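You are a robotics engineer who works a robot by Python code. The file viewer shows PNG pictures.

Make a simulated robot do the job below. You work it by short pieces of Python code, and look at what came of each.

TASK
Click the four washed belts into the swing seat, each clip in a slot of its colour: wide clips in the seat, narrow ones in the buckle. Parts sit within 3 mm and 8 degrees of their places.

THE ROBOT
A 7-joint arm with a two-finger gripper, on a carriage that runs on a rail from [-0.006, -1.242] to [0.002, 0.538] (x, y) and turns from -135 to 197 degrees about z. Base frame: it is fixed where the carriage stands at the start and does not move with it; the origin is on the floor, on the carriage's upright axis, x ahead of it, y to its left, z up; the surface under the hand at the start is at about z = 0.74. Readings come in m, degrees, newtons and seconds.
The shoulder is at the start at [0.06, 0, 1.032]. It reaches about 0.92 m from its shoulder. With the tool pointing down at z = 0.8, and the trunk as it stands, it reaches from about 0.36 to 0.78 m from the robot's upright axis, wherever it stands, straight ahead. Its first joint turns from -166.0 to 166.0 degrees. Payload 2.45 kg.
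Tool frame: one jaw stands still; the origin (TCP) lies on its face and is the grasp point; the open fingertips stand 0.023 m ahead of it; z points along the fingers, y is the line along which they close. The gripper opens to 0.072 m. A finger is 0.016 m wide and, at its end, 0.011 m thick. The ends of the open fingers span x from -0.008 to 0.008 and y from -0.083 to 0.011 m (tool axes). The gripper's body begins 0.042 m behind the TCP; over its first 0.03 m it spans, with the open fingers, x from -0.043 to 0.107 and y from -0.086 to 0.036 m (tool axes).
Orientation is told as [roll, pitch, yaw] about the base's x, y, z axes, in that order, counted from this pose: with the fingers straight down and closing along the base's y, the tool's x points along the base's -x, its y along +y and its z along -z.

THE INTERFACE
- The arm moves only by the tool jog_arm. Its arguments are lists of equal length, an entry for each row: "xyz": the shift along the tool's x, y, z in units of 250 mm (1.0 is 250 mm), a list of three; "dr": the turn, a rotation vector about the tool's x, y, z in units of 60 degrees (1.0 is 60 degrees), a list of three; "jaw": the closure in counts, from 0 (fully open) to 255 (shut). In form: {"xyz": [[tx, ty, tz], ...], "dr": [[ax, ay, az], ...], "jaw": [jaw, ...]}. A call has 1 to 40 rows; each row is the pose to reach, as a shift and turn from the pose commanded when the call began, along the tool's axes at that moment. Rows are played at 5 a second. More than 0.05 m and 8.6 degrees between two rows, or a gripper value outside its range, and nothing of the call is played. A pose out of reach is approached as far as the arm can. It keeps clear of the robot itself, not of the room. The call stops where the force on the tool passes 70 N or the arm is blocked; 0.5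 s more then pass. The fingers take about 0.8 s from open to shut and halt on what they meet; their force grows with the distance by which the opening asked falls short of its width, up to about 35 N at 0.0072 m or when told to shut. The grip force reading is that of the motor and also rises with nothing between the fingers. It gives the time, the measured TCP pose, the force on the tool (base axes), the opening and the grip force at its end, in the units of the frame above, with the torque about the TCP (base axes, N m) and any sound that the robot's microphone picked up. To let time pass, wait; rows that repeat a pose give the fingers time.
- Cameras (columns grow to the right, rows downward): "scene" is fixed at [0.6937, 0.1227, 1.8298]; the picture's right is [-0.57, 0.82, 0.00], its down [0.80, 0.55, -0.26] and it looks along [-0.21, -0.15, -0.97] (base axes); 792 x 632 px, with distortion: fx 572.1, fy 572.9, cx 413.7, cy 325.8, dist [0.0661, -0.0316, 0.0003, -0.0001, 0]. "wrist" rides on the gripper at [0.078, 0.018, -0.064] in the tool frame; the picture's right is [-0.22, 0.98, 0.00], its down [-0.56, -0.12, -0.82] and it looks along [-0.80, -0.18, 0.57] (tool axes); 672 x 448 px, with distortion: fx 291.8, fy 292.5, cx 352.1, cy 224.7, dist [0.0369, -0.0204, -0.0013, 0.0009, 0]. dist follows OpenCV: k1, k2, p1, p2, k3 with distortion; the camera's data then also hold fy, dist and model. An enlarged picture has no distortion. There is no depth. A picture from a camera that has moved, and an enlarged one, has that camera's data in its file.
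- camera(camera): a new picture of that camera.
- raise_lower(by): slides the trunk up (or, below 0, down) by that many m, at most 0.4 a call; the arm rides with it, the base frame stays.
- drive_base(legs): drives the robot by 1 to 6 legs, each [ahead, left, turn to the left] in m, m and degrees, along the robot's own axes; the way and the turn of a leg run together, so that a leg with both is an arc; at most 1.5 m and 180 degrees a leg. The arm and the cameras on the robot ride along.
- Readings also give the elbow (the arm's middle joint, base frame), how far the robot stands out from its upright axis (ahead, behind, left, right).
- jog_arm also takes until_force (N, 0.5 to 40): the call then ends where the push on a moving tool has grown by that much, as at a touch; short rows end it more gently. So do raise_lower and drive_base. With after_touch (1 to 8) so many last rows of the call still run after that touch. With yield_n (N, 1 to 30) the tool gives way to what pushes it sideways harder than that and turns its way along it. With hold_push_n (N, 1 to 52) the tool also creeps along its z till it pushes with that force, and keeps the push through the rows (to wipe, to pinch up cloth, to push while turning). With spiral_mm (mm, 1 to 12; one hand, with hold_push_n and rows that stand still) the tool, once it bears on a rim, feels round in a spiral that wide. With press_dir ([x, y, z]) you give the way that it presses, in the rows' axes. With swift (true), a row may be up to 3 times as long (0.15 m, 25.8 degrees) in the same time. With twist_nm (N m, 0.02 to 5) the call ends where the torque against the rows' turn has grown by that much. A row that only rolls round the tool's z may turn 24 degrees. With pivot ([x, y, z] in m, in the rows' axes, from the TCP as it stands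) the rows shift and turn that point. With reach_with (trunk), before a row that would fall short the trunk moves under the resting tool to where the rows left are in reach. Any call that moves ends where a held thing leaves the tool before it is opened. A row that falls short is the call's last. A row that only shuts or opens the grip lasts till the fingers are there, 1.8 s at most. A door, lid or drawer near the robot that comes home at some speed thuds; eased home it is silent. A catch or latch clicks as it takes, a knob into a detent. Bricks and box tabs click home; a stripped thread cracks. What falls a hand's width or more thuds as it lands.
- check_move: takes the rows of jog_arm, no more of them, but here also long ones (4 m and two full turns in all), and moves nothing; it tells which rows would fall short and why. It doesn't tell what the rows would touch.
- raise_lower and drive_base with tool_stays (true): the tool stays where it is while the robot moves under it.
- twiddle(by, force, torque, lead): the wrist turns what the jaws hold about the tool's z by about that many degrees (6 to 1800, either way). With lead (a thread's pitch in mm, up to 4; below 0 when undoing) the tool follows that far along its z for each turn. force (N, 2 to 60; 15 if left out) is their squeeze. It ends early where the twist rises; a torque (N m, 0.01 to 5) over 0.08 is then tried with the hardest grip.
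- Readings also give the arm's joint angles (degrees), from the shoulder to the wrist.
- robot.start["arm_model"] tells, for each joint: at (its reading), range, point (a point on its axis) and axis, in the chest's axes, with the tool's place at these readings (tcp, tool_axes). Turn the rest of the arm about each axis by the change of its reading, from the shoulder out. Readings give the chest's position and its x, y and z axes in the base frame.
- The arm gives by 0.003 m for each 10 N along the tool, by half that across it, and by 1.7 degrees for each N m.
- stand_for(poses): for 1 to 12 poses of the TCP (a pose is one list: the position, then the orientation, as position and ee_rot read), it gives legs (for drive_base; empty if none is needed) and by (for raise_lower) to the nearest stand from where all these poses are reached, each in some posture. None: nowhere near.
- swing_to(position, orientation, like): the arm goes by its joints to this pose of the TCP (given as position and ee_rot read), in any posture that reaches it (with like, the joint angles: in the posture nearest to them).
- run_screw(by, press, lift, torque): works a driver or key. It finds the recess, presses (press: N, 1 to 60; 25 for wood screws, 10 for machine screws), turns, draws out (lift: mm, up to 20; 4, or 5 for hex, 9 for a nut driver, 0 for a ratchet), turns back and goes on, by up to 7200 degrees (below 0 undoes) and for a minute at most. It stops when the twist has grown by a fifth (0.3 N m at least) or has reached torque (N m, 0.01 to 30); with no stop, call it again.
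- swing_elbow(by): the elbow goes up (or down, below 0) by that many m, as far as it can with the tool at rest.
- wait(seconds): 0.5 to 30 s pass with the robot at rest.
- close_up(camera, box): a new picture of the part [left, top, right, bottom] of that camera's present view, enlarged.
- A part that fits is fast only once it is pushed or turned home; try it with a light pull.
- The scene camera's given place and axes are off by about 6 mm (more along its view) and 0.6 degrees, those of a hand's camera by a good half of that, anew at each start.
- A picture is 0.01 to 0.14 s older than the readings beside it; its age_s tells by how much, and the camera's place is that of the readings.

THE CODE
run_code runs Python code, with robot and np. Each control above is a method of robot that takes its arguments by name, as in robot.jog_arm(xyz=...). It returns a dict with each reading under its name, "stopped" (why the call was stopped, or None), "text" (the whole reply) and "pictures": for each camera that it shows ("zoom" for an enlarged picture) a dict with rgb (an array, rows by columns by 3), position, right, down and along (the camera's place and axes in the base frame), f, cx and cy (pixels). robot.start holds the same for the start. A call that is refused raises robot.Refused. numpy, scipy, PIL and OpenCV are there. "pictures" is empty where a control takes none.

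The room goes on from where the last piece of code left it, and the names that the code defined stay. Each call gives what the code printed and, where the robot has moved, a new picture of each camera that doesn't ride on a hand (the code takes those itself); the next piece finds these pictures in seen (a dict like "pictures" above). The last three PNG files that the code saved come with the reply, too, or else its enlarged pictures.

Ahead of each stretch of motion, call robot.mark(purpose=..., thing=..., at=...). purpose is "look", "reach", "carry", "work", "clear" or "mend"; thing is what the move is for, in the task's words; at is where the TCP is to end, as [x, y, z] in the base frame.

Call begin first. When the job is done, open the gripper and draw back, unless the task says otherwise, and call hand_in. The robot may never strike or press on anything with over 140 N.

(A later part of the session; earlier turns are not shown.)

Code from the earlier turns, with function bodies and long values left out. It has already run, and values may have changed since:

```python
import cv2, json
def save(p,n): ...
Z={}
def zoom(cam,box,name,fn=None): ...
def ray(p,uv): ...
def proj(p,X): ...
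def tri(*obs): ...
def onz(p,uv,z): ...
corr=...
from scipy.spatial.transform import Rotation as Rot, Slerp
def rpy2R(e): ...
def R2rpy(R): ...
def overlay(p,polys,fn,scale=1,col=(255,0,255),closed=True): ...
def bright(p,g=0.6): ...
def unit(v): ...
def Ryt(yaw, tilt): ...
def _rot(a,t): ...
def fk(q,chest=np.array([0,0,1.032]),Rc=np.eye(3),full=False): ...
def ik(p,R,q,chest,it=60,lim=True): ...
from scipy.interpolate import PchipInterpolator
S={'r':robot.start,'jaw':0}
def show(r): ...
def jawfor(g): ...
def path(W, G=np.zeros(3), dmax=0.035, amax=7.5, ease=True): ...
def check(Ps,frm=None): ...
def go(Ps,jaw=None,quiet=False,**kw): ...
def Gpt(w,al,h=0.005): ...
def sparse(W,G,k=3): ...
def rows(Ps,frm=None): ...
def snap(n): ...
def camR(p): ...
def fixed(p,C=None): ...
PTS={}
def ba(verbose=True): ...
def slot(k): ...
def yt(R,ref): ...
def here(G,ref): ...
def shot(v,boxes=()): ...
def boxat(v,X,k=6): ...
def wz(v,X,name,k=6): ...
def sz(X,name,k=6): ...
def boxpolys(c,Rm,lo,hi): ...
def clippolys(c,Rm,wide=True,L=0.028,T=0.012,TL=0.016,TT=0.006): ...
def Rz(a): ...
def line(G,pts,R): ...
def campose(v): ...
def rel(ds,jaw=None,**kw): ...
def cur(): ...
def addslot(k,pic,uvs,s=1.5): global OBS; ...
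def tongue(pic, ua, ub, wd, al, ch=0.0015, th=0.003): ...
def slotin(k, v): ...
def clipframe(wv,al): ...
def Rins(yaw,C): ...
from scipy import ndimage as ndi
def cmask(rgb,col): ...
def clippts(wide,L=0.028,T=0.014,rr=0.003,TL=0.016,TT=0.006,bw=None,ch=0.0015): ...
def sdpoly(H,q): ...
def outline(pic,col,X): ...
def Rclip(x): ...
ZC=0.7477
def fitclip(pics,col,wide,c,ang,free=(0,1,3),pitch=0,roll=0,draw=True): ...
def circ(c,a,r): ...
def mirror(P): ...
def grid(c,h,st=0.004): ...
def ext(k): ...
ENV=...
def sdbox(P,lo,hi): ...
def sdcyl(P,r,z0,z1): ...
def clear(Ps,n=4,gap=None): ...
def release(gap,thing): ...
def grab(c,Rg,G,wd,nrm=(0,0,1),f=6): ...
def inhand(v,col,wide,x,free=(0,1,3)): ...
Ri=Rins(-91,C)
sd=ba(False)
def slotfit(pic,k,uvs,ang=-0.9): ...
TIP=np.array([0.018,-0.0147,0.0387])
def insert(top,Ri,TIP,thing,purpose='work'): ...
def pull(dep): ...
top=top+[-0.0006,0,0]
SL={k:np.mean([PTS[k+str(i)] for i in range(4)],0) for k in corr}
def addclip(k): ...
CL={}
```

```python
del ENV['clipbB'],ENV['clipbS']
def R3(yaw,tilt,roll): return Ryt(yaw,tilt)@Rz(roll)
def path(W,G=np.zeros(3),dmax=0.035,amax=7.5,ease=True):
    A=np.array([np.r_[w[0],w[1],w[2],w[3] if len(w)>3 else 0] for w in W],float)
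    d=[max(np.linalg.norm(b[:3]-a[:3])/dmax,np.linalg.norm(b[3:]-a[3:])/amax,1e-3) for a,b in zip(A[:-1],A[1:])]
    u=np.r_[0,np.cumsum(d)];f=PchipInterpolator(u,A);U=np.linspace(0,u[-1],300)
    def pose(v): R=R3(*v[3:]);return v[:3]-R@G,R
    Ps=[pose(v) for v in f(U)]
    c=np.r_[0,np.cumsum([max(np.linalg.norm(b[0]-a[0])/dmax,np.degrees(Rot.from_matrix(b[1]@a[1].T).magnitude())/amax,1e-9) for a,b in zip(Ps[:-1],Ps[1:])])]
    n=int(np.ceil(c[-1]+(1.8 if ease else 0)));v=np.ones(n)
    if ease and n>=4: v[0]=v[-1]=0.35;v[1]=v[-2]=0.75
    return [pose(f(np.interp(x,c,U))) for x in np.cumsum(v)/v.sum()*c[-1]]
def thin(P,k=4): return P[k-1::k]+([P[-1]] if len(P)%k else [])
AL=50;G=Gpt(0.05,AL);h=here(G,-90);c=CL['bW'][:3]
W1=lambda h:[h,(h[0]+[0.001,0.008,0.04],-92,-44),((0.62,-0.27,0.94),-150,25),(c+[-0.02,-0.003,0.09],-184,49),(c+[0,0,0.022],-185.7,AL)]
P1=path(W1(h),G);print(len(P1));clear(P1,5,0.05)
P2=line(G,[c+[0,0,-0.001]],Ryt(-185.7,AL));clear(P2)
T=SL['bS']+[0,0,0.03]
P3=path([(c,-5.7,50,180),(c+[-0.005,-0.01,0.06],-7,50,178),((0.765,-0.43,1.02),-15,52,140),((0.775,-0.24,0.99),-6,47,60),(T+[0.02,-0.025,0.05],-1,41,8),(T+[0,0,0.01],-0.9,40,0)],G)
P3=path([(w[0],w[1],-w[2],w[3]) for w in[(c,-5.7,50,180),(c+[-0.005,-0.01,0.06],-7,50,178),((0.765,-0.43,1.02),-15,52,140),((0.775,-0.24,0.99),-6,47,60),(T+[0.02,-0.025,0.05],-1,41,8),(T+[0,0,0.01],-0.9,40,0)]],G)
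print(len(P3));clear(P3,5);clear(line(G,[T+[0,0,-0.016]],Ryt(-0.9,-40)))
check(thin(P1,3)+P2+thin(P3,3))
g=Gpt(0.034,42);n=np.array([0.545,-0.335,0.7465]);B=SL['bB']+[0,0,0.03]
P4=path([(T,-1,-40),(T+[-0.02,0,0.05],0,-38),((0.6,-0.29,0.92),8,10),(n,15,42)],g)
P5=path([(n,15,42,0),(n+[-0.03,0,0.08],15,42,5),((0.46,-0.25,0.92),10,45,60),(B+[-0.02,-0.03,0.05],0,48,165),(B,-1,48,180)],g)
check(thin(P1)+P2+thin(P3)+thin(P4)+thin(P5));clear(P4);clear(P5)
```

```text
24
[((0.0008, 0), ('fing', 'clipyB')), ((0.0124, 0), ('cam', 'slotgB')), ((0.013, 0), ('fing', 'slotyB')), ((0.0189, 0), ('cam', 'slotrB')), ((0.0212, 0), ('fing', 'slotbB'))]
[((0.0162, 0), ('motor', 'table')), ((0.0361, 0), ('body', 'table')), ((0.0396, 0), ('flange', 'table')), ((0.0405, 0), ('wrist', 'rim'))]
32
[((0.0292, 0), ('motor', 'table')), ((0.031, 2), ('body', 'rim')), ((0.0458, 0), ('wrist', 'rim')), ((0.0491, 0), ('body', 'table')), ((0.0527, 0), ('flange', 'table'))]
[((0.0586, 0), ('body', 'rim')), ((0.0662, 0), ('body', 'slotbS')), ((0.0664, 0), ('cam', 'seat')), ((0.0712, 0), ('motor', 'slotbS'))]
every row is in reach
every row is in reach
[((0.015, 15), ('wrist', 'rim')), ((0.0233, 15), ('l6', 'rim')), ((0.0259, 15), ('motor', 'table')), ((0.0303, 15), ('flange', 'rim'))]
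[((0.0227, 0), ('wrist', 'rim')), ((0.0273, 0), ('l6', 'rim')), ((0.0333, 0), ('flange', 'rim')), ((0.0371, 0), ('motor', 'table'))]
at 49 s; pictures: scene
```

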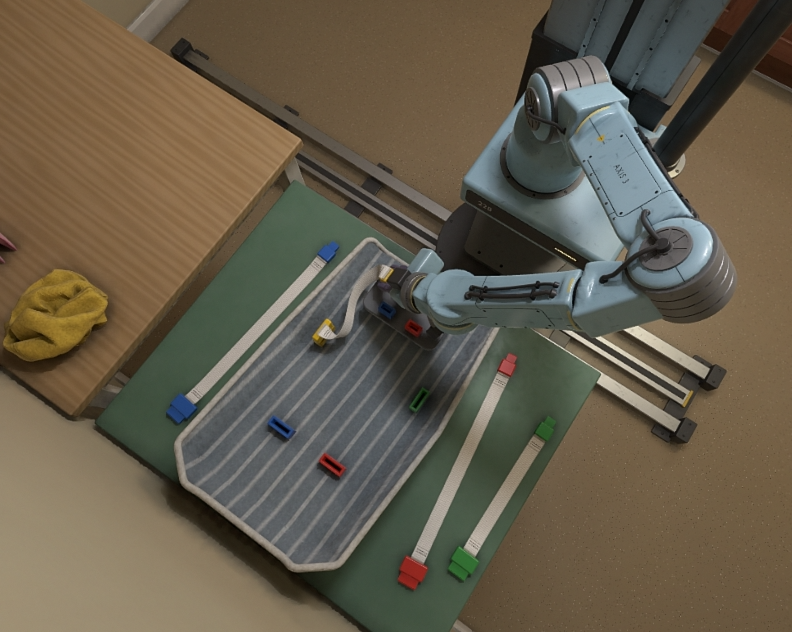

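```python
def release(gap,thing):
    p,R=cur();robot.mark(purpose='clear',thing=thing,at=list(p+R[:,1]*0.002));dz=min(0,S['r']['ft_force'][2])*0.00025
    r=rel([(0,0,dz),np.array([0,0,dz])+R[:,1]*0.0015],jaw=jawfor(gap),quiet=True);print('release',r['ft_force'],r['finger_gap'],r.get('heard'));return r
release(0.042,'narrow clip of the yellow belt')
robot.mark(purpose='reach',thing='wide clip of the blue belt',at=list(P2[0][0]))
Ps=path(W1(here(G,-90)),G);n=len(Ps)
r=go(Ps,jaw=np.interp(range(n),[0,4,12,n],[jawfor(.042)]*2+[jawfor(.057)]*2))
shot('v13');wz('v13',c+[0.008,0,0],'c',3);x=fitclip(['v13_c'],'b',True,c,-5.7);print(here(G,-180))
sz((0.48,-0.16,0.84),'s13',4)
```

```text
release [-0.2, -0.4, -0.1] 0.0418 pop
{'stopped': None, 'time_s': 55.2, 'position': [0.8071, -0.3335, 0.7832], 'ee_rot': [-0.5, 49.6, 174.1], 'ft_force': [0.3, -0.6, 0.6], 'moment': [-0.03, 0.04, 0.01], 'finger_gap': 0.0557, 'finger_force': 0.2, 'joint angles': [19.5, 81.7, -23.5, 46.8, 87.3, 32.7, 83.3], 'chest position': [0.0003, -0.0002, 1.0307]}
{"joints allow a turn about the tool's z of": [90.0, -350.0]}
cam in tool [ 0.078   0.0172 -0.0648] [-0.7984 -0.1782  0.5751]
clip [ 0.8199 -0.3133  0.7477] yaw,pitch,roll [-5.6  0.   0. ] med 3.13
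(array([ 0.8219, -0.3104,  0.7681]), np.float64(-185.80237215019216), np.float64(49.47788903396448))
at 55 s; pictures: scene, v13.png, v13_c.png, s13.png
```

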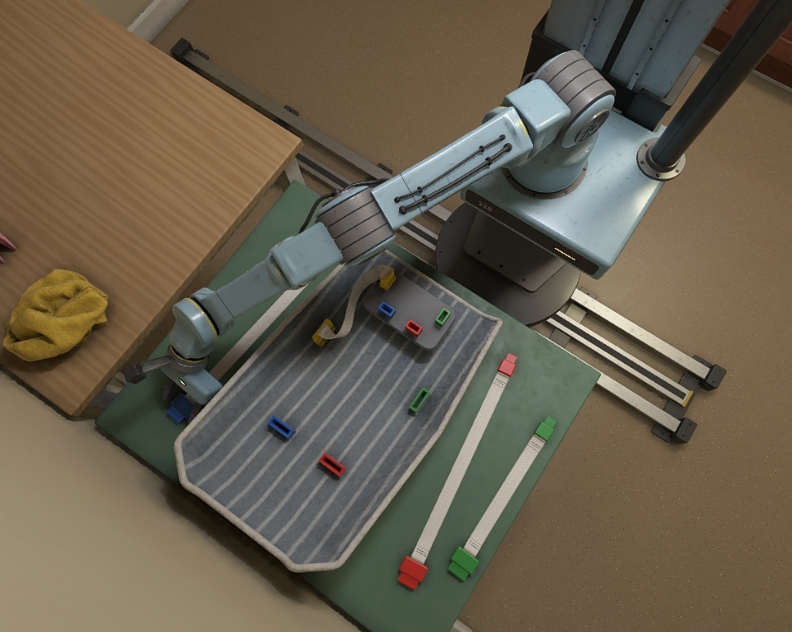

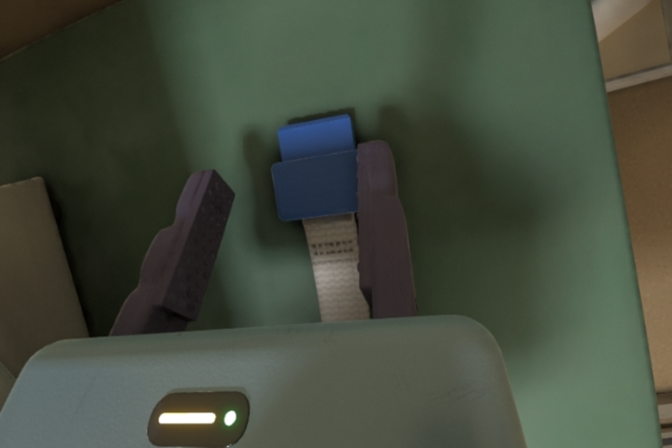

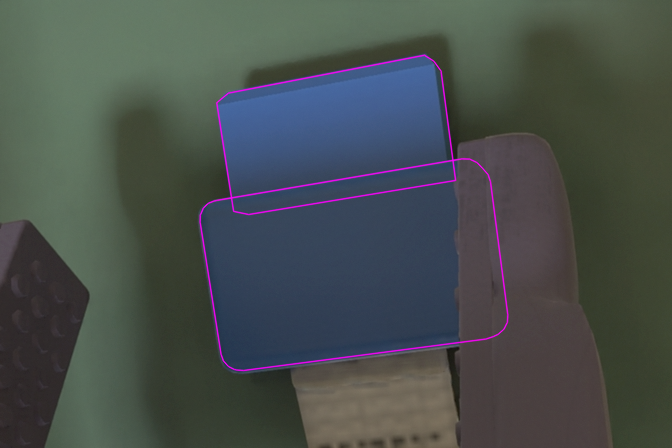

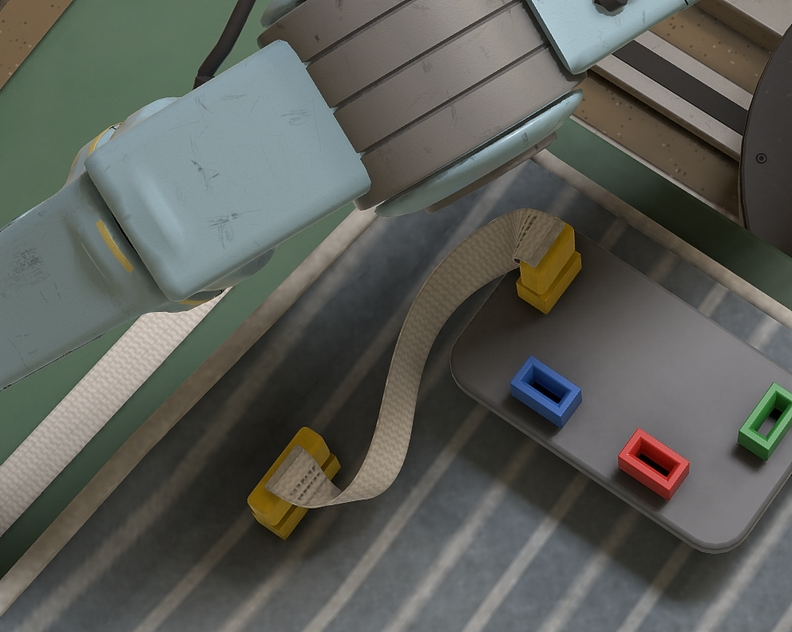

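```python
def cmask(rgb,col):
    im=cv2.GaussianBlur(np.ascontiguousarray(np.asarray(rgb).astype(np.uint8)),(0,0),0.7)
    h=cv2.cvtColor(im,cv2.COLOR_RGB2HSV).astype(int);H,Sa,Va=h[...,0],h[...,1],h[...,2]
    m={'y':(H>17)&(H<32)&(Sa>170),'b':(H>93)&(H<118)&(Sa>100),'r':((H<10)|(H>172))&(Sa>95),'g':(H>48)&(H<78)&(Sa>GS)}[col]&(Va>18)
    return ndi.binary_fill_holes(ndi.binary_closing(ndi.binary_opening(m,iterations=1),iterations=2,border_value=0))
GS=112
x=fitclip(['v13_c'],'b',True,c,-5.7,free=(0,1,2,3),draw=False);x=fitclip(['v13_c'],'b',True,c,-5.7,draw=False)
ok=grab(np.array([x[0],x[1],0.7465]),Ryt(-185.6,AL),G,0.044)
shot('v14');TIP,C=inhand('v14','b',True,x,free=(0,1,2,3));print(here(G,-180))
```

```text
clip [ 0.8198 -0.3135  0.7484] yaw,pitch,roll [-5.3  0.   0. ] med 0.7
clip [ 0.8199 -0.3132  0.7477] yaw,pitch,roll [-5.2  0.   0. ] med 1.12
{'stopped': None, 'time_s': 56.6, 'position': [0.8059, -0.3372, 0.7614], 'ee_rot': [0.2, 50.4, 174.3], 'ft_force': [-0.5, 1.1, -0.2], 'moment': [0.01, -0.02, -0.01], 'finger_gap': 0.0564, 'finger_force': 0.0, 'joint angles': [20.5, 84.0, -21.7, 45.5, 90.5, 30.9, 79.6], 'chest position': [0.0003, -0.0002, 1.0307]}
{"joints allow a turn about the tool's z of": [90.0, -250.0]}
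{'stopped': None, 'time_s': 57.6, 'position': [0.805, -0.3336, 0.7602], 'ee_rot': [0.3, 50.4, 174.5], 'ft_force': [0.3, -0.1, 1.9], 'moment': [-0.01, -0.02, -0.02], 'finger_gap': 0.0437, 'finger_force': 34.2, 'joint angles': [20.4, 83.6, -21.2, 46.4, 91.6, 30.5, 78.2], 'chest position': [0.0002, -0.0001, 1.0307]}
{"joints allow a turn about the tool's z of": [90.0, -250.0]}
cam in tool [ 0.078   0.0172 -0.0648] [-0.7984 -0.1782  0.5751]
clip [ 0.8192 -0.3133  0.7482] yaw,pitch,roll [-5.4  0.   0. ] med 0.98
tip [ 0.0167 -0.0226  0.0415] alpha 50.188769246595875 y [0.0018 1.     0.0076]
(array([ 0.8188, -0.3107,  0.7461]), np.float64(-185.59450080678042), np.float64(50.18974115988974))
at 58 s; pictures: scene, v14.png, v14_c.png
```

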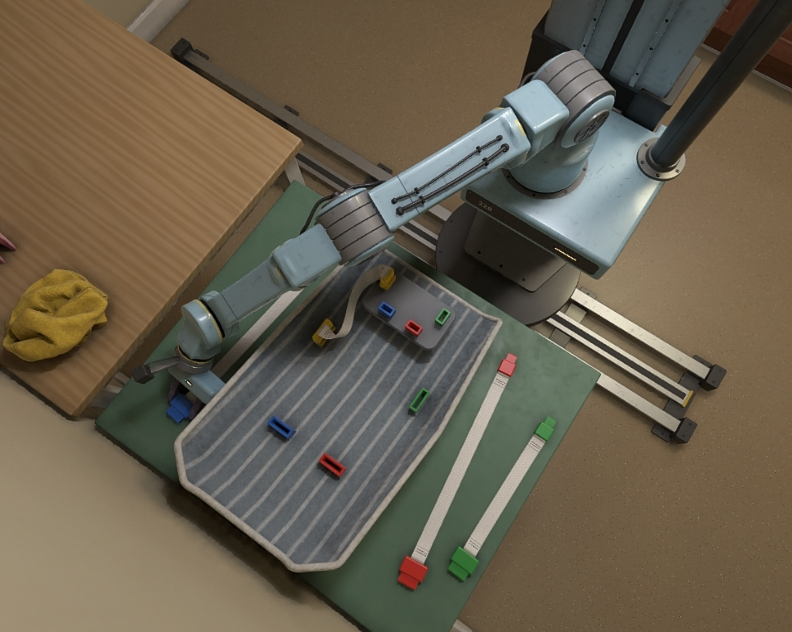

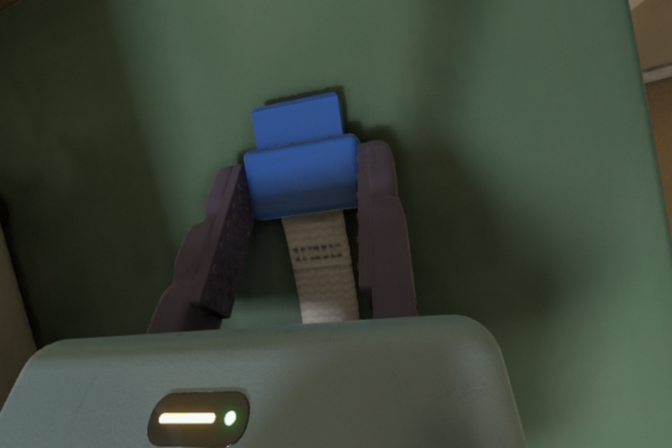

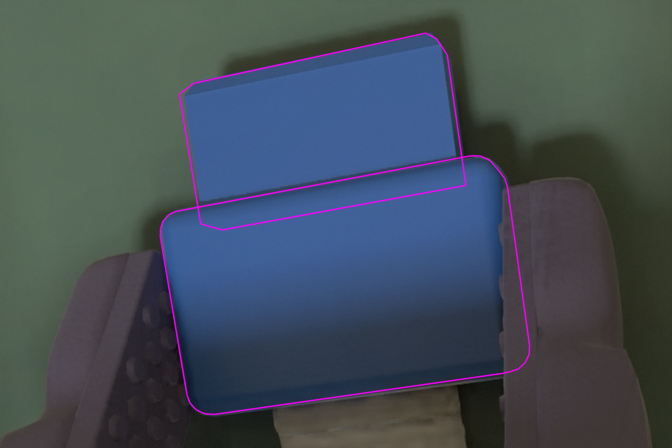

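```python
C=clipframe([0,1,0],50.2);Ri=Rins(-0.9,C);T=SL['bS']
robot.mark(purpose='carry',thing='wide clip of the blue belt',at=list(T+[0,0,-0.016]-Ri@TIP))
G=TIP-C[:,0]*0.0293;c=here(G,-180)[0]
W=[(c,-5.6,-50.2,180),(c+[-0.005,-0.01,0.06],-7,-50,178),((0.765,-0.43,1.02),-15,-52,140),((0.775,-0.24,0.99),-6,-47,60),(T+[0.022,-0.03,0.08],-1,-41,8)]
Ps=path(W,G,dmax=0.03);print(len(Ps));rr=check(Ps)
if rr.get('every row is in reach') is not None or 'every' in rr['text']:
    r=go(Ps);shot('v15');sz((0.65,-0.24,0.82),'s15',2.5)
```

```text
32
every row is in reach
{'stopped': None, 'time_s': 64.5, 'position': [0.7557, -0.1195, 0.9437], 'ee_rot': [6.9, -40.3, -11.6], 'ft_force': [-0.1, 0.8, -0.4], 'moment': [0.0, 0.01, -0.02], 'finger_gap': 0.044, 'finger_force': 34.8, 'joint angles': [12.3, 47.9, 1.1, 85.4, 42.4, 10.5, -47.8], 'chest position': [0.0004, -0.0, 1.0306]}
{"joints allow a turn about the tool's z of": [250.0, -220.0]}
cam in tool [ 0.078   0.0172 -0.0648] [-0.7984 -0.1782  0.5751]
at 65 s; pictures: scene, v15.png, s15.png
```

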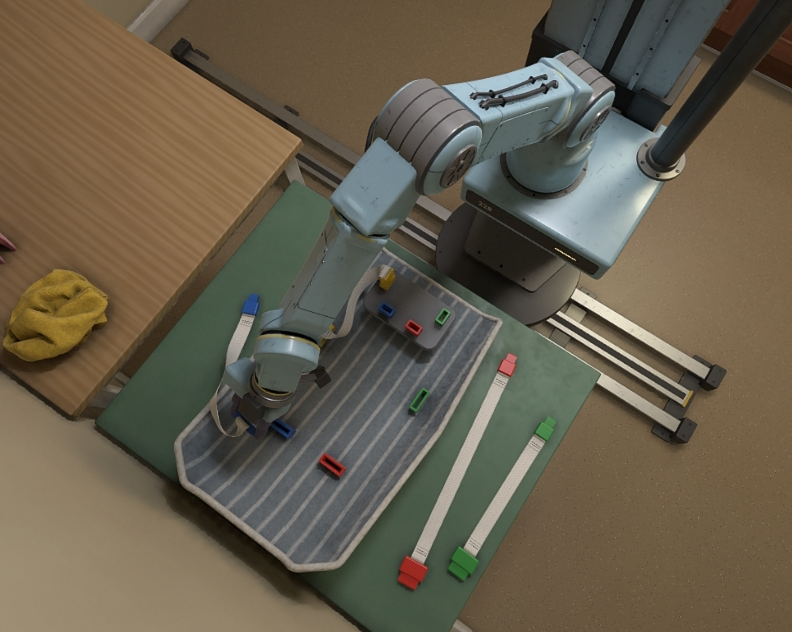

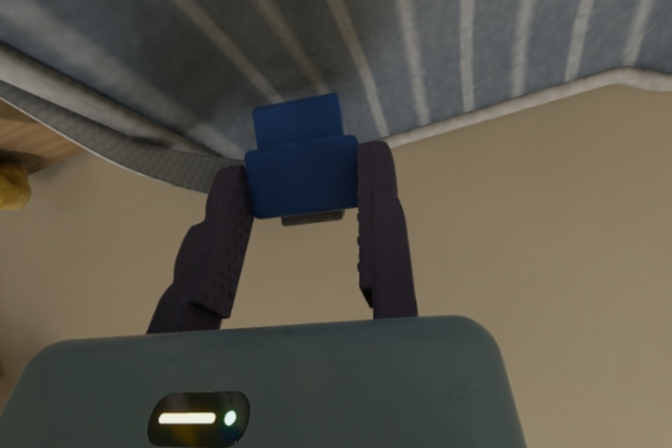

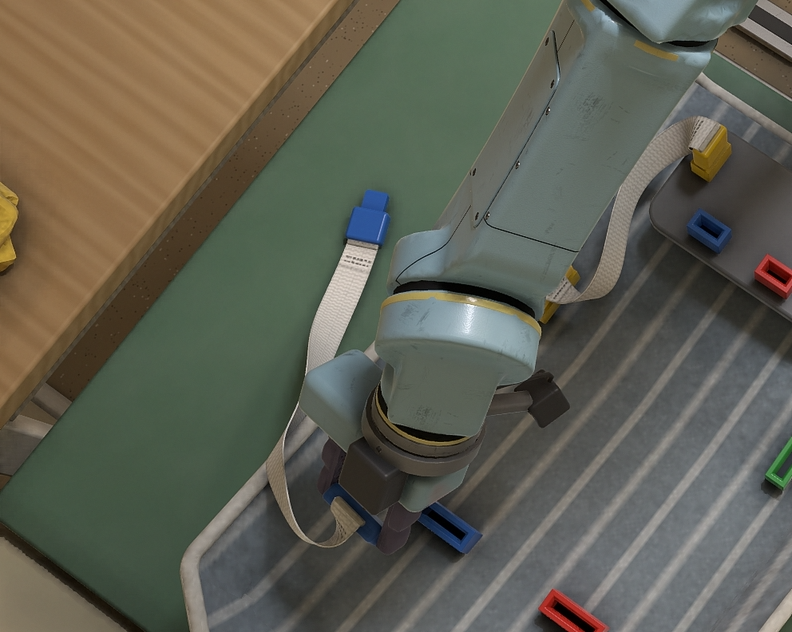

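```python
def glide(G,pts,R1,n):
    # smooth move of tool point G through pts, slerping to R1
    p,R=cur();A=np.array([p+R@G]+list(pts));u=np.r_[0,np.cumsum(np.linalg.norm(np.diff(A,axis=0),axis=1))];f=PchipInterpolator(u/u[-1],A);sl=Slerp([0,1],Rot.from_matrix([R,R1]))
    v=np.ones(n);v[0]=v[-1]=0.5;out=[]
    for s in np.clip(np.cumsum(v)/v.sum(),0,1): Rr=sl(s).as_matrix();out.append((f(s)-Rr@G,Rr))
    return out
def hoverlook(v,k):
    shot(v);p=wz(v,SL[k]+[0,0,0.010],'s',3);a,b=ext(k)
    print(proj(fixed(p),SL[k]+np.array([(-a,-b,0),(-a,b,0),(a,b,0),(a,-b,0)])@Rz(-0.9).T).round(1).tolist());print('tip',cur()[0]+cur()[1]@TIP)
r=go(glide(TIP,[T+[0.003,-0.004,0.024],T+[0,0,0.010]],Ri,6));hoverlook('v16','bS')
```

```text
{'stopped': None, 'time_s': 66.2, 'position': [0.7322, -0.0906, 0.9028], 'ee_rot': [-0.2, -39.8, -0.7], 'ft_force': [-0.1, 0.5, 0.8], 'moment': [0.0, -0.03, 0.0], 'finger_gap': 0.044, 'finger_force': 34.5, 'joint angles': [15.2, 49.1, 9.4, 92.4, 40.8, -0.6, -51.4], 'chest position': [0.0003, -0.0002, 1.0306]}
{"joints allow a turn about the tool's z of": [270.0, -350.0]}
cam in tool [ 0.078   0.0171 -0.0649] [-0.7985 -0.178   0.575 ]
[[131.9, 156.0], [476.8, 75.7], [501.2, 133.9], [198.1, 200.4]]
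tip [ 0.7435 -0.1137  0.8605]
at 67 s; pictures: scene, v16.png, v16_s.png
```

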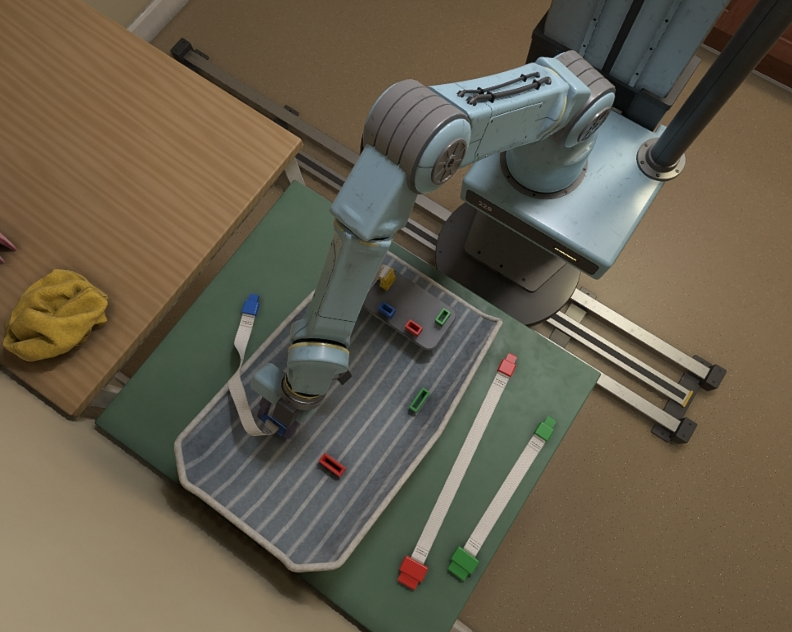

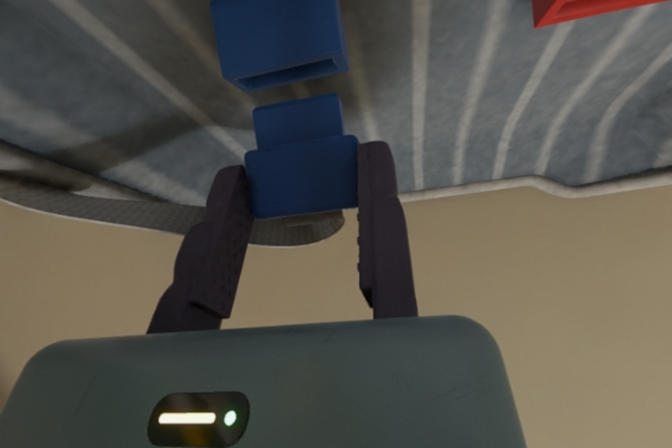

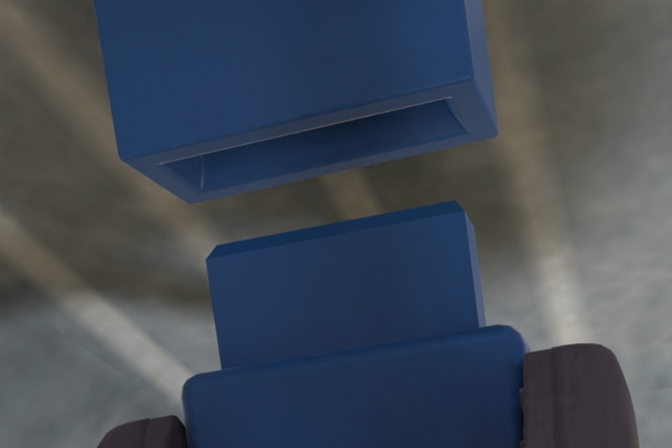

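```python
def aim(v,k,uvs,ta,tb,al):
    global sd
    addslot(k,v+'_s',uvs,1.2);sd=ba(False);slot(k);a=slotin(k,v);b=slotfit(v+'_s',k,uvs)
    t,wv=tongue(v+'_s',ta,tb,0.0341 if k[1]=='S' else 0.018,al)
    print('slot ba',a,'fit',b,'tip',t,'was',TIP,wv)
    ok=np.linalg.norm(a-b)<0.0035 and np.linalg.norm(t-TIP)<0.003
    return 0.65*a+0.35*b,(t+TIP)/2,ok
def pull(dep):
    r=S['r'];u=r['ft_force'][2]*0.00028+0.0012
    r=rel([(0,0,u*k) for k in(0.55,1,1,1)],quiet=True);print('pull',dep(),r['ft_force'],r.get('mean force'),r['moment'],r.get('heard'))
    f=r['mean force'][2]
    if f>-3 and not r.get('heard'):
        r=rel([(0,0,(f+4.5)*0.00028)]*3,quiet=True);print('pull',dep(),r['ft_force'],r.get('mean force'),r['moment'],r.get('heard'))
    return r['mean force'][2]<-2.8 and not r.get('heard')
top,TIP,ok=aim('v16','bS',[(119,159),(473,78),(498,136),(190,203)],(206,259),(465,211),50.2)
if ok:
    print(insert(top,Ri,TIP,'wide clip of the blue belt'))
    shot('v17');wz('v17',top+[0,0,0.008],'s',3);show(S['r'])
    sz((0.6,-0.32,0.75),'s_bN');bN=fitclip(['s_bN'],'b',False,(0.585,-0.33,ZC),200)
```

```text
cost 34.838394476182295 n 115 scene [-0.0025  0.0011 -0.0133  0.0047  0.0074  0.0082] wrist [-0.0029 -0.0014  0.0056 -0.0047 -0.0027 -0.0037] sd [0.0003 0.0006 0.0005 0.0013 0.0013 0.0017] pad [ 0.0003 -0.0012]
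bS [ 0.7445 -0.1144  0.8498] ex [ 0.0164 -0.0002 -0.0003] ey [0.0001 0.0444 0.0003] sd [0.0006 0.0004 0.0006]
res [ 1.  -0.2 -0.3 -0.8  0.2  0.4 -1.   0.8]
slot ba [ 0.7442 -0.1146  0.8503] fit [ 0.7432 -0.1142  0.8508] tip [ 0.0155 -0.0221  0.0422] was [ 0.0167 -0.0226  0.0415] [-0.0005  0.0341 -0.0003]
entry [ 0.0016 -0.0016 -0.0079] [0.0, 0.6, -0.7] None
press [ 0.0016  0.0006 -0.0156] [-3.2, 1.4, 12.1] [-0.33, 0.19, -0.05] None heard snap
pull [ 0.0003 -0.0013 -0.0156] [-1.7, 1.2, 3.8] [-1.54, 1.91, 4.34] [-0.29, 0.06, 0.06] None
pull [ 0.0004 -0.0013 -0.0156] [-2.4, 1.5, -0.8] [-1.97, 1.65, -0.12] [-0.29, 0.0, 0.1] None
False
cam in tool [ 0.078   0.0172 -0.0648] [-0.7985 -0.1782  0.5751]
{'stopped': None, 'time_s': 71.7, 'position': [0.7307, -0.0917, 0.8771], 'ee_rot': [-0.8, -39.8, -0.2], 'ft_force': [-2.4, 1.5, -0.8], 'moment': [-0.29, 0.0, 0.1], 'finger_gap': 0.0441, 'finger_force': 34.5, 'joint angles': [17.3, 52.0, 12.6, 92.6, 39.8, -4.7, -50.8], 'chest position': [-0.0008, 0.0002, 1.032]}
{'mean force': [-1.97, 1.65, -0.12], "joints allow a turn about the tool's z of": [270.0, -350.0]}
clip [ 0.5966 -0.3295  0.7477] yaw,pitch,roll [202.2   0.    0. ] med 0.8
at 72 s; pictures: scene, v17.png, v17_s.png, s_bN.png
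```

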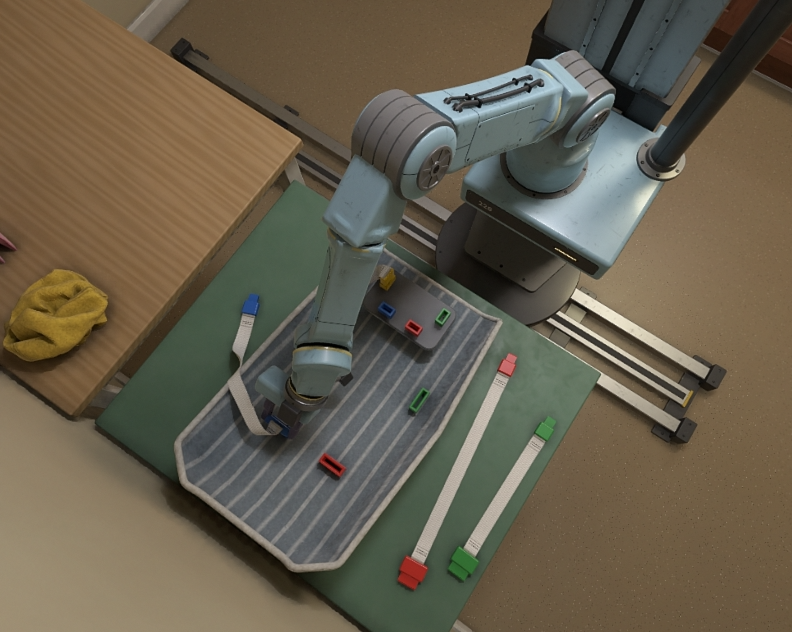

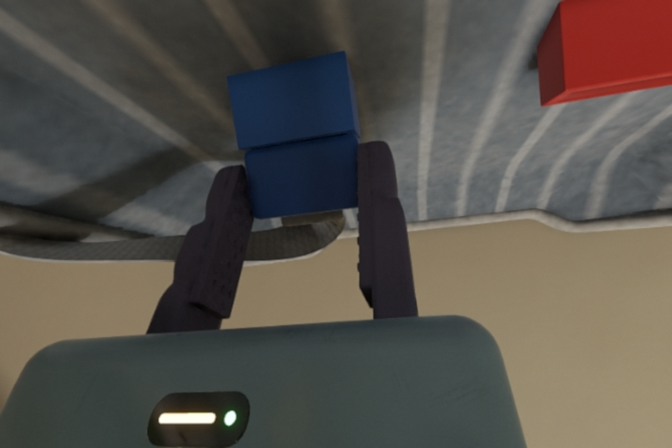

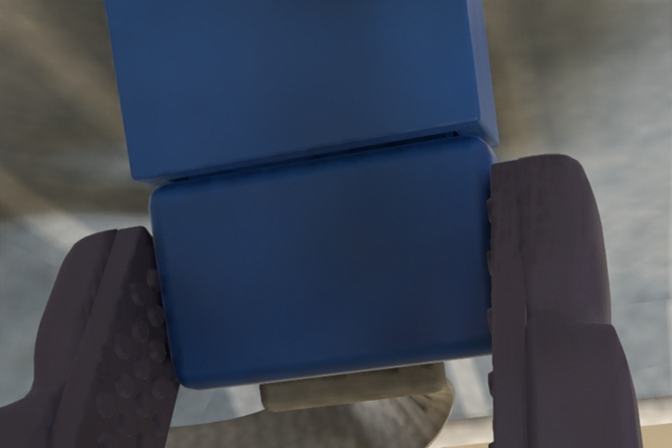

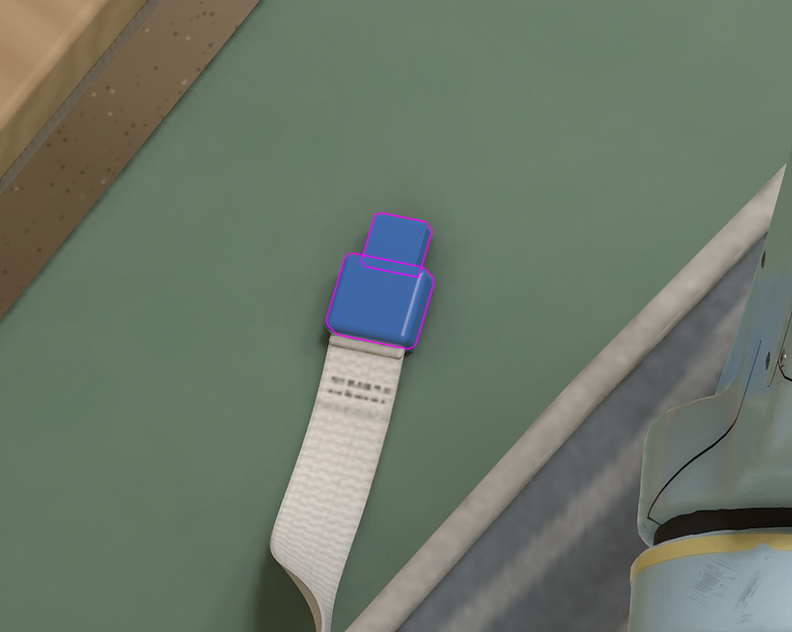

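```python
r=rel([(0,0,0.0021)]*3)
addclip('bS')
for al in(32,35,38,41):
    print(al);clear(line(Gpt(0.034,al),[(bN[0],bN[1],0.7465)],Ryt(21,al)),3);clear(line(Gpt(0.0294,al,0.007),[SL['bB']+[0,0,0.0135]],Ryt(179,al-90)),3);clear(line(Gpt(0.0294,al,0.007),[SL['bB']+[0,0,0.0135]],Ryt(-1,al-90)),2)
AL=36;G=Gpt(0.034,AL);c=bN[:3]
W1=lambda h:[h,(h[0]+[-0.015,0.001,0.04],0,-38),((0.63,-0.24,0.93),10,5),(c+[-0.003,-0.003,0.085],20,33),(c+[0,0,0.022],21,AL)]
P1=path(W1(here(G,0)),G,dmax=0.03);n=c+[0,0,-0.001];B=SL['bB']+[0,0,0.03]
P5=path([(n,21,AL,0),(n+[-0.04,0,0.08],20,AL+2,5),((0.46,-0.25,0.93),12,45,60),(B+[-0.02,-0.03,0.06],0,54,165),(B,-1,54,180),(B-[0,0,0.022],-1,54,180)],G)
clear(P1,4,0.05);clear(P5);check(thin(P1,2)+line(G,[n],Ryt(21,AL))+thin(P5,2))
```

```text
{'stopped': None, 'time_s': 72.4, 'position': [0.7307, -0.0918, 0.8772], 'ee_rot': [-0.7, -39.6, -0.2], 'ft_force': [-3.4, 3.2, -4.8], 'moment': [-0.3, -0.03, 0.04], 'finger_gap': 0.0437, 'finger_force': 34.7, 'joint angles': [17.2, 51.9, 12.4, 92.5, 39.8, -4.4, -50.8], 'chest position': [-0.0007, 0.0003, 1.0319]}
{'mean force': [-4.38, 3.43, -4.03], "joints allow a turn about the tool's z of": [270.0, -350.0]}
32
[((0.0189, 0), ('l6', 'rim')), ((0.0189, 0), ('wrist', 'rim')), ((0.0249, 0), ('flange', 'rim'))]
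[((0.0225, 0), ('cam', 'seat')), ((0.0246, 0), ('cam', 'clipyS')), ((0.0299, 0), ('cam', 'slotyS'))]
[((-0.001, 0), ('body', 'clipyB')), ((0.026, 0), ('body', 'slotyB'))]
35
[((0.0109, 0), ('wrist', 'rim')), ((0.0154, 0), ('l6', 'rim')), ((0.0219, 0), ('flange', 'rim'))]
[((0.0251, 0), ('cam', 'clipyS')), ((0.029, 0), ('cam', 'seat')), ((0.0354, 0), ('cam', 'slotyS'))]
[((0.0002, 0), ('body', 'clipyB')), ((0.0295, 0), ('body', 'slotyB'))]
38
[((0.0029, 0), ('wrist', 'rim')), ((0.0113, 0), ('l6', 'rim')), ((0.0197, 0), ('flange', 'rim'))]
[((0.027, 0), ('cam', 'clipyS')), ((0.0351, 0), ('cam', 'seat')), ((0.0414, 0), ('cam', 'slotyS'))]
[((0.0019, 0), ('body', 'clipyB')), ((0.0316, 0), ('flange', 'clipyB'))]
41
[((-0.0048, 0), ('wrist', 'rim')), ((0.0066, 0), ('l6', 'rim')), ((0.0182, 0), ('flange', 'rim'))]
[((0.0304, 0), ('cam', 'clipyS')), ((0.0419, 0), ('cam', 'seat')), ((0.0478, 0), ('cam', 'slotyS'))]
[((0.0054, 0), ('body', 'clipyB')), ((0.0335, 0), ('flange', 'clipyB'))]
[((0.0008, 0), ('fing', 'clipbS')), ((0.0146, 0), ('fing', 'slotbS')), ((0.0219, 16), ('l6', 'rim')), ((0.0242, 16), ('fing', 'table'))]
[((0.0168, 0), ('wrist', 'rim')), ((0.0176, 0), ('l6', 'rim')), ((0.0232, 30), ('cam', 'clipyS')), ((0.0236, 0), ('flange', 'rim'))]
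every row is in reach
at 72 s; pictures: scene
```

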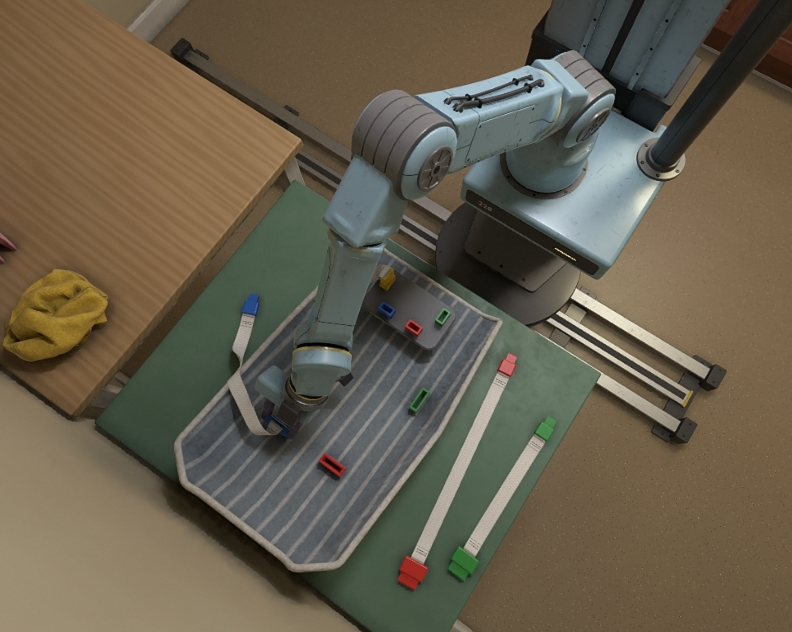

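```python
def release(gap,thing):
    p,R=cur();robot.mark(purpose='clear',thing=thing,at=list(p+R[:,1]*0.002));F=np.array(S['r'].get('mean force',S['r']['ft_force']));d=F*[0.0002,0.0002,0.0004]+[0,0,-0.0004]
    r=rel([d,d,d+R[:,1]*0.0015],jaw=[255,jawfor(gap),jawfor(gap)],quiet=True);print('release',r['ft_force'],r['finger_gap'],r.get('heard'));return not r.get('heard')
assert release(0.055,'wide clip of the blue belt')
robot.mark(purpose='reach',thing='narrow clip of the blue belt',at=list(n-Ryt(21,AL)@G))
Ps=path(W1(here(G,0)),G,dmax=0.03);m=len(Ps)
r=go(Ps,jaw=np.interp(range(m),[0,5,11,m],[jawfor(.055)]*2+[jawfor(.042)]*2))
shot('v18');wz('v18',c+[-0.008,0,0],'c',3);x=fitclip(['v18_c'],'b',False,c,202);print(here(G,20))
sz((0.7,-0.26,0.87),'s18',4)
```

```text
release [0.5, 0.2, 0.0] 0.0549 None
{'stopped': None, 'time_s': 77.2, 'position': [0.597, -0.3114, 0.7903], 'ee_rot': [-0.3, 36.2, 20.8], 'ft_force': [-0.1, -0.5, 0.2], 'moment': [-0.01, -0.01, -0.01], 'finger_gap': 0.0416, 'finger_force': 0.0, 'joint angles': [13.7, 79.1, -26.9, 47.5, -28.9, 97.8, -76.5], 'chest position': [-0.0007, 0.0001, 1.0322]}
{"joints allow a turn about the tool's z of": [320.0, -100.0]}
cam in tool [ 0.078   0.0172 -0.0648] [-0.7984 -0.1782  0.5751]
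clip [ 0.5967 -0.3302  0.7477] yaw,pitch,roll [202.1   0.    0. ] med 0.52
(array([ 0.5942, -0.3301,  0.771 ]), np.float64(20.666928929653956), np.float64(36.15371199040232))
at 77 s; pictures: scene, v18.png, v18_c.png, s18.png
```

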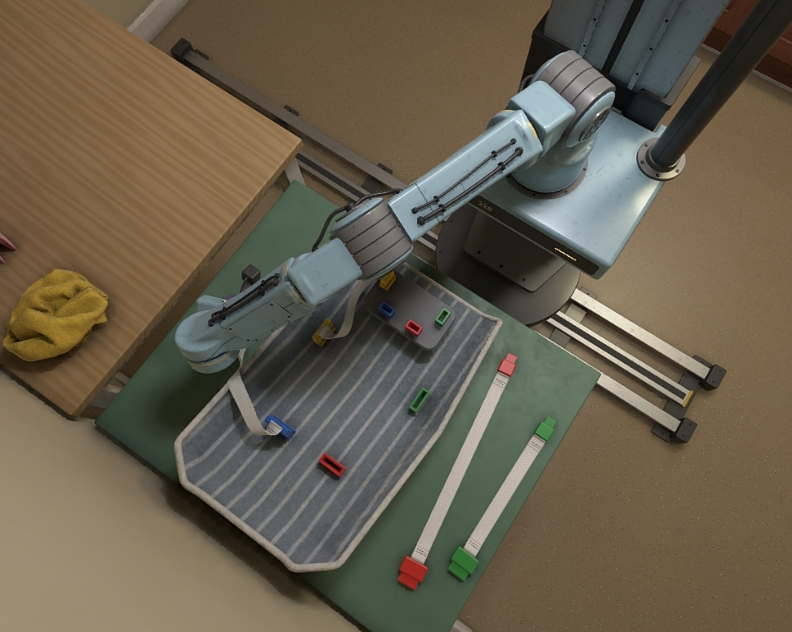

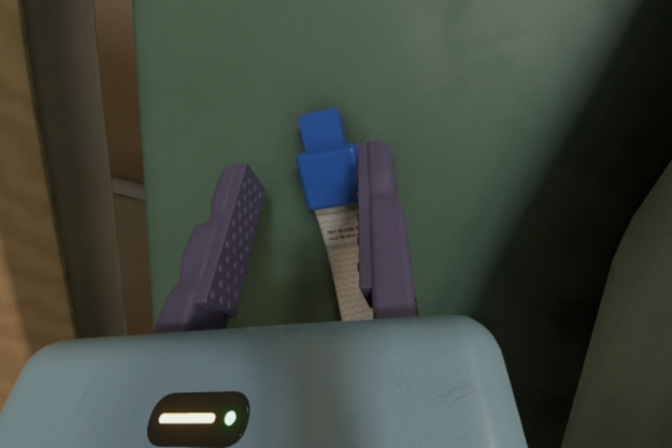

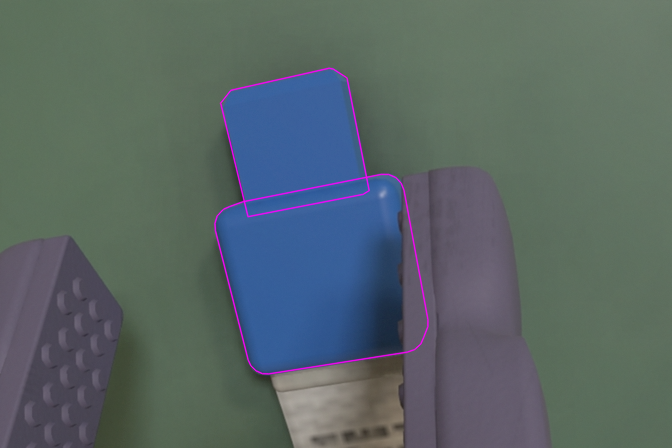

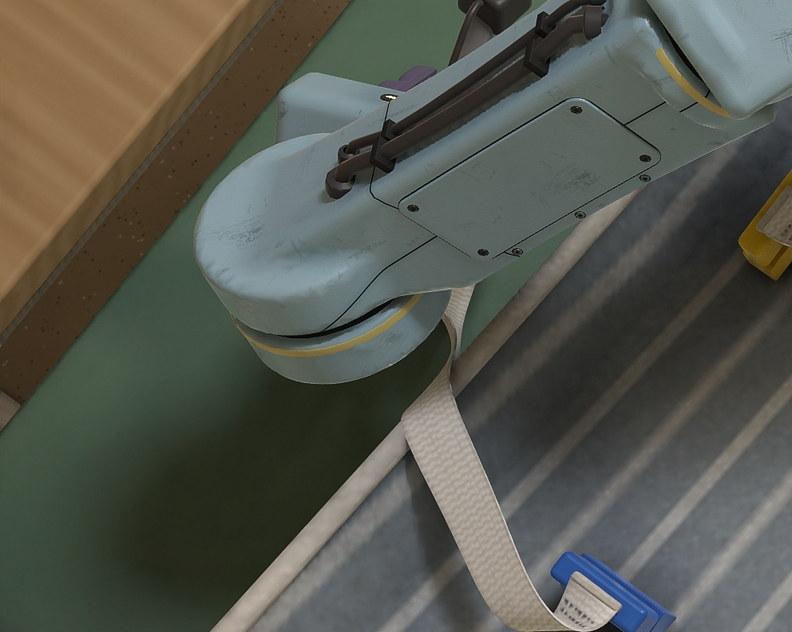

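```python
ok=grab(np.array([x[0],x[1],0.7467])-Rclip(x)[:,0]*0.002,Ryt(21.7,AL),G,0.028)
shot('v19');TIP,C=inhand('v19','b',False,x,free=(0,1,2,3));print(here(G,20))
```

```text
{'stopped': None, 'time_s': 78.9, 'position': [0.6, -0.3122, 0.7662], 'ee_rot': [-0.2, 36.2, 21.7], 'ft_force': [-0.6, 0.8, 0.3], 'moment': [-0.03, -0.01, -0.04], 'finger_gap': 0.0416, 'finger_force': 0.1, 'joint angles': [14.3, 82.1, -26.4, 44.4, -28.9, 97.3, -76.1], 'chest position': [-0.0008, 0.0001, 1.0322]}
{"joints allow a turn about the tool's z of": [310.0, -100.0]}
{'stopped': None, 'time_s': 79.7, 'position': [0.6018, -0.3142, 0.7656], 'ee_rot': [0.2, 36.1, 22.0], 'ft_force': [0.5, -0.1, 0.8], 'moment': [0.01, 0.03, 0.0], 'finger_gap': 0.0276, 'finger_force': 34.9, 'joint angles': [14.7, 82.8, -26.5, 42.8, -29.3, 98.7, -77.0], 'chest position': [-0.0007, 0.0001, 1.0322]}
{"joints allow a turn about the tool's z of": [310.0, -100.0]}
cam in tool [ 0.078   0.0172 -0.0648] [-0.7984 -0.1781  0.5751]
clip [ 0.5968 -0.3306  0.748 ] yaw,pitch,roll [202.1   0.    0. ] med 0.56
tip [ 0.0203 -0.0148  0.0362] alpha 36.1331346602423 y [0.0041 1.     0.0029]
(array([ 0.5989, -0.3322,  0.747 ]), np.float64(21.768194474389347), np.float64(36.13311136066798))
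at 80 s; pictures: scene, v19.png, v19_c.png
```

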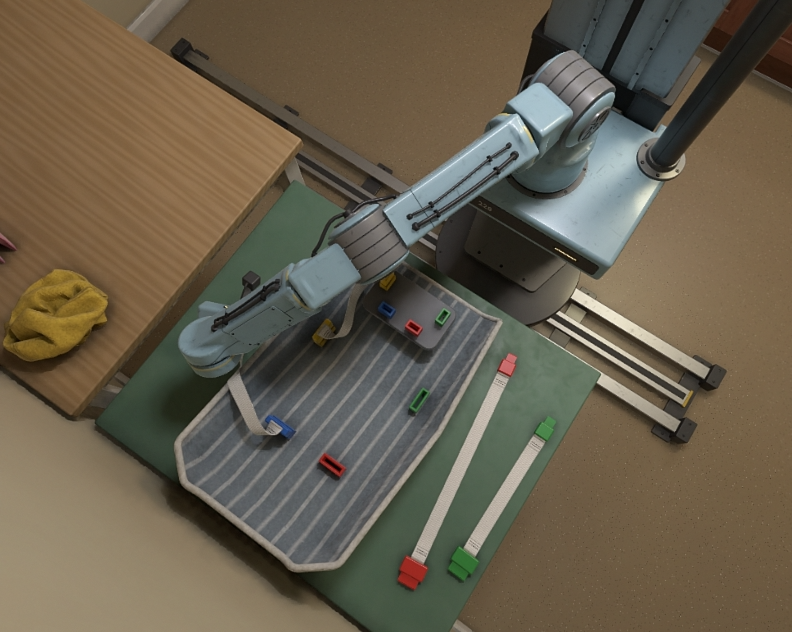

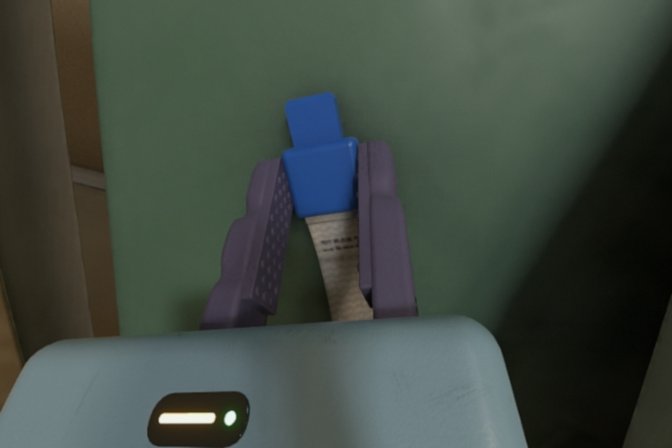

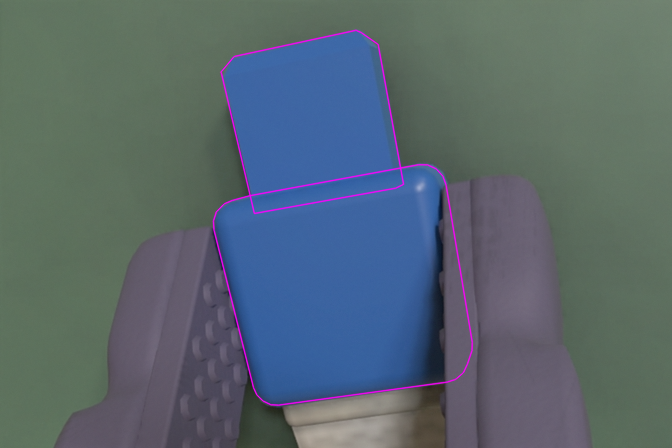

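```python
C=clipframe([0,1,0],36.1);Ri=Rins(179.1,C);T=SL['bB'];G=TIP-C[:,0]*0.0293;n=here(G,20)[0]
robot.mark(purpose='carry',thing='narrow clip of the blue belt',at=list(T+[0,0,-0.016]-Ri@TIP))
W=[(n,21.8,36.1,0),(n+[-0.045,0.003,0.085],21,38,5),((0.478,-0.235,0.955),13,45,55),((0.46,-0.12,0.965),3,52,130)]
Ps=path(W,G,dmax=0.028);clear(Ps);rr=check(Ps+glide(TIP,[T+[0,0,0.01]],Ri,2)[-1:])
assert 'every row' in rr['text']
r=go(Ps);shot('v20');sz((0.58,-0.12,0.9),'s20',2.5)
```

```text
[((0.0153, 0), ('wrist', 'rim')), ((0.0183, 0), ('l6', 'rim')), ((0.0244, 0), ('flange', 'rim')), ((0.0303, 1), ('body', 'rim'))]
every row is in reach
{'stopped': None, 'time_s': 85.0, 'position': [0.4857, -0.1269, 0.9673], 'ee_rot': [-44.5, -30.2, -114.2], 'ft_force': [-0.1, 0.4, -0.3], 'moment': [-0.05, 0.0, 0.02], 'finger_gap': 0.0282, 'finger_force': 34.8, 'joint angles': [-25.0, 72.6, -74.7, 87.8, -19.7, 128.8, 22.9], 'chest position': [-0.0002, 0.0001, 1.0334]}
{"joints allow a turn about the tool's z of": [200.0, -260.0]}
cam in tool [ 0.078   0.0173 -0.0649] [-0.7983 -0.1787  0.5752]
at 86 s; pictures: scene, v20.png, s20.png
```

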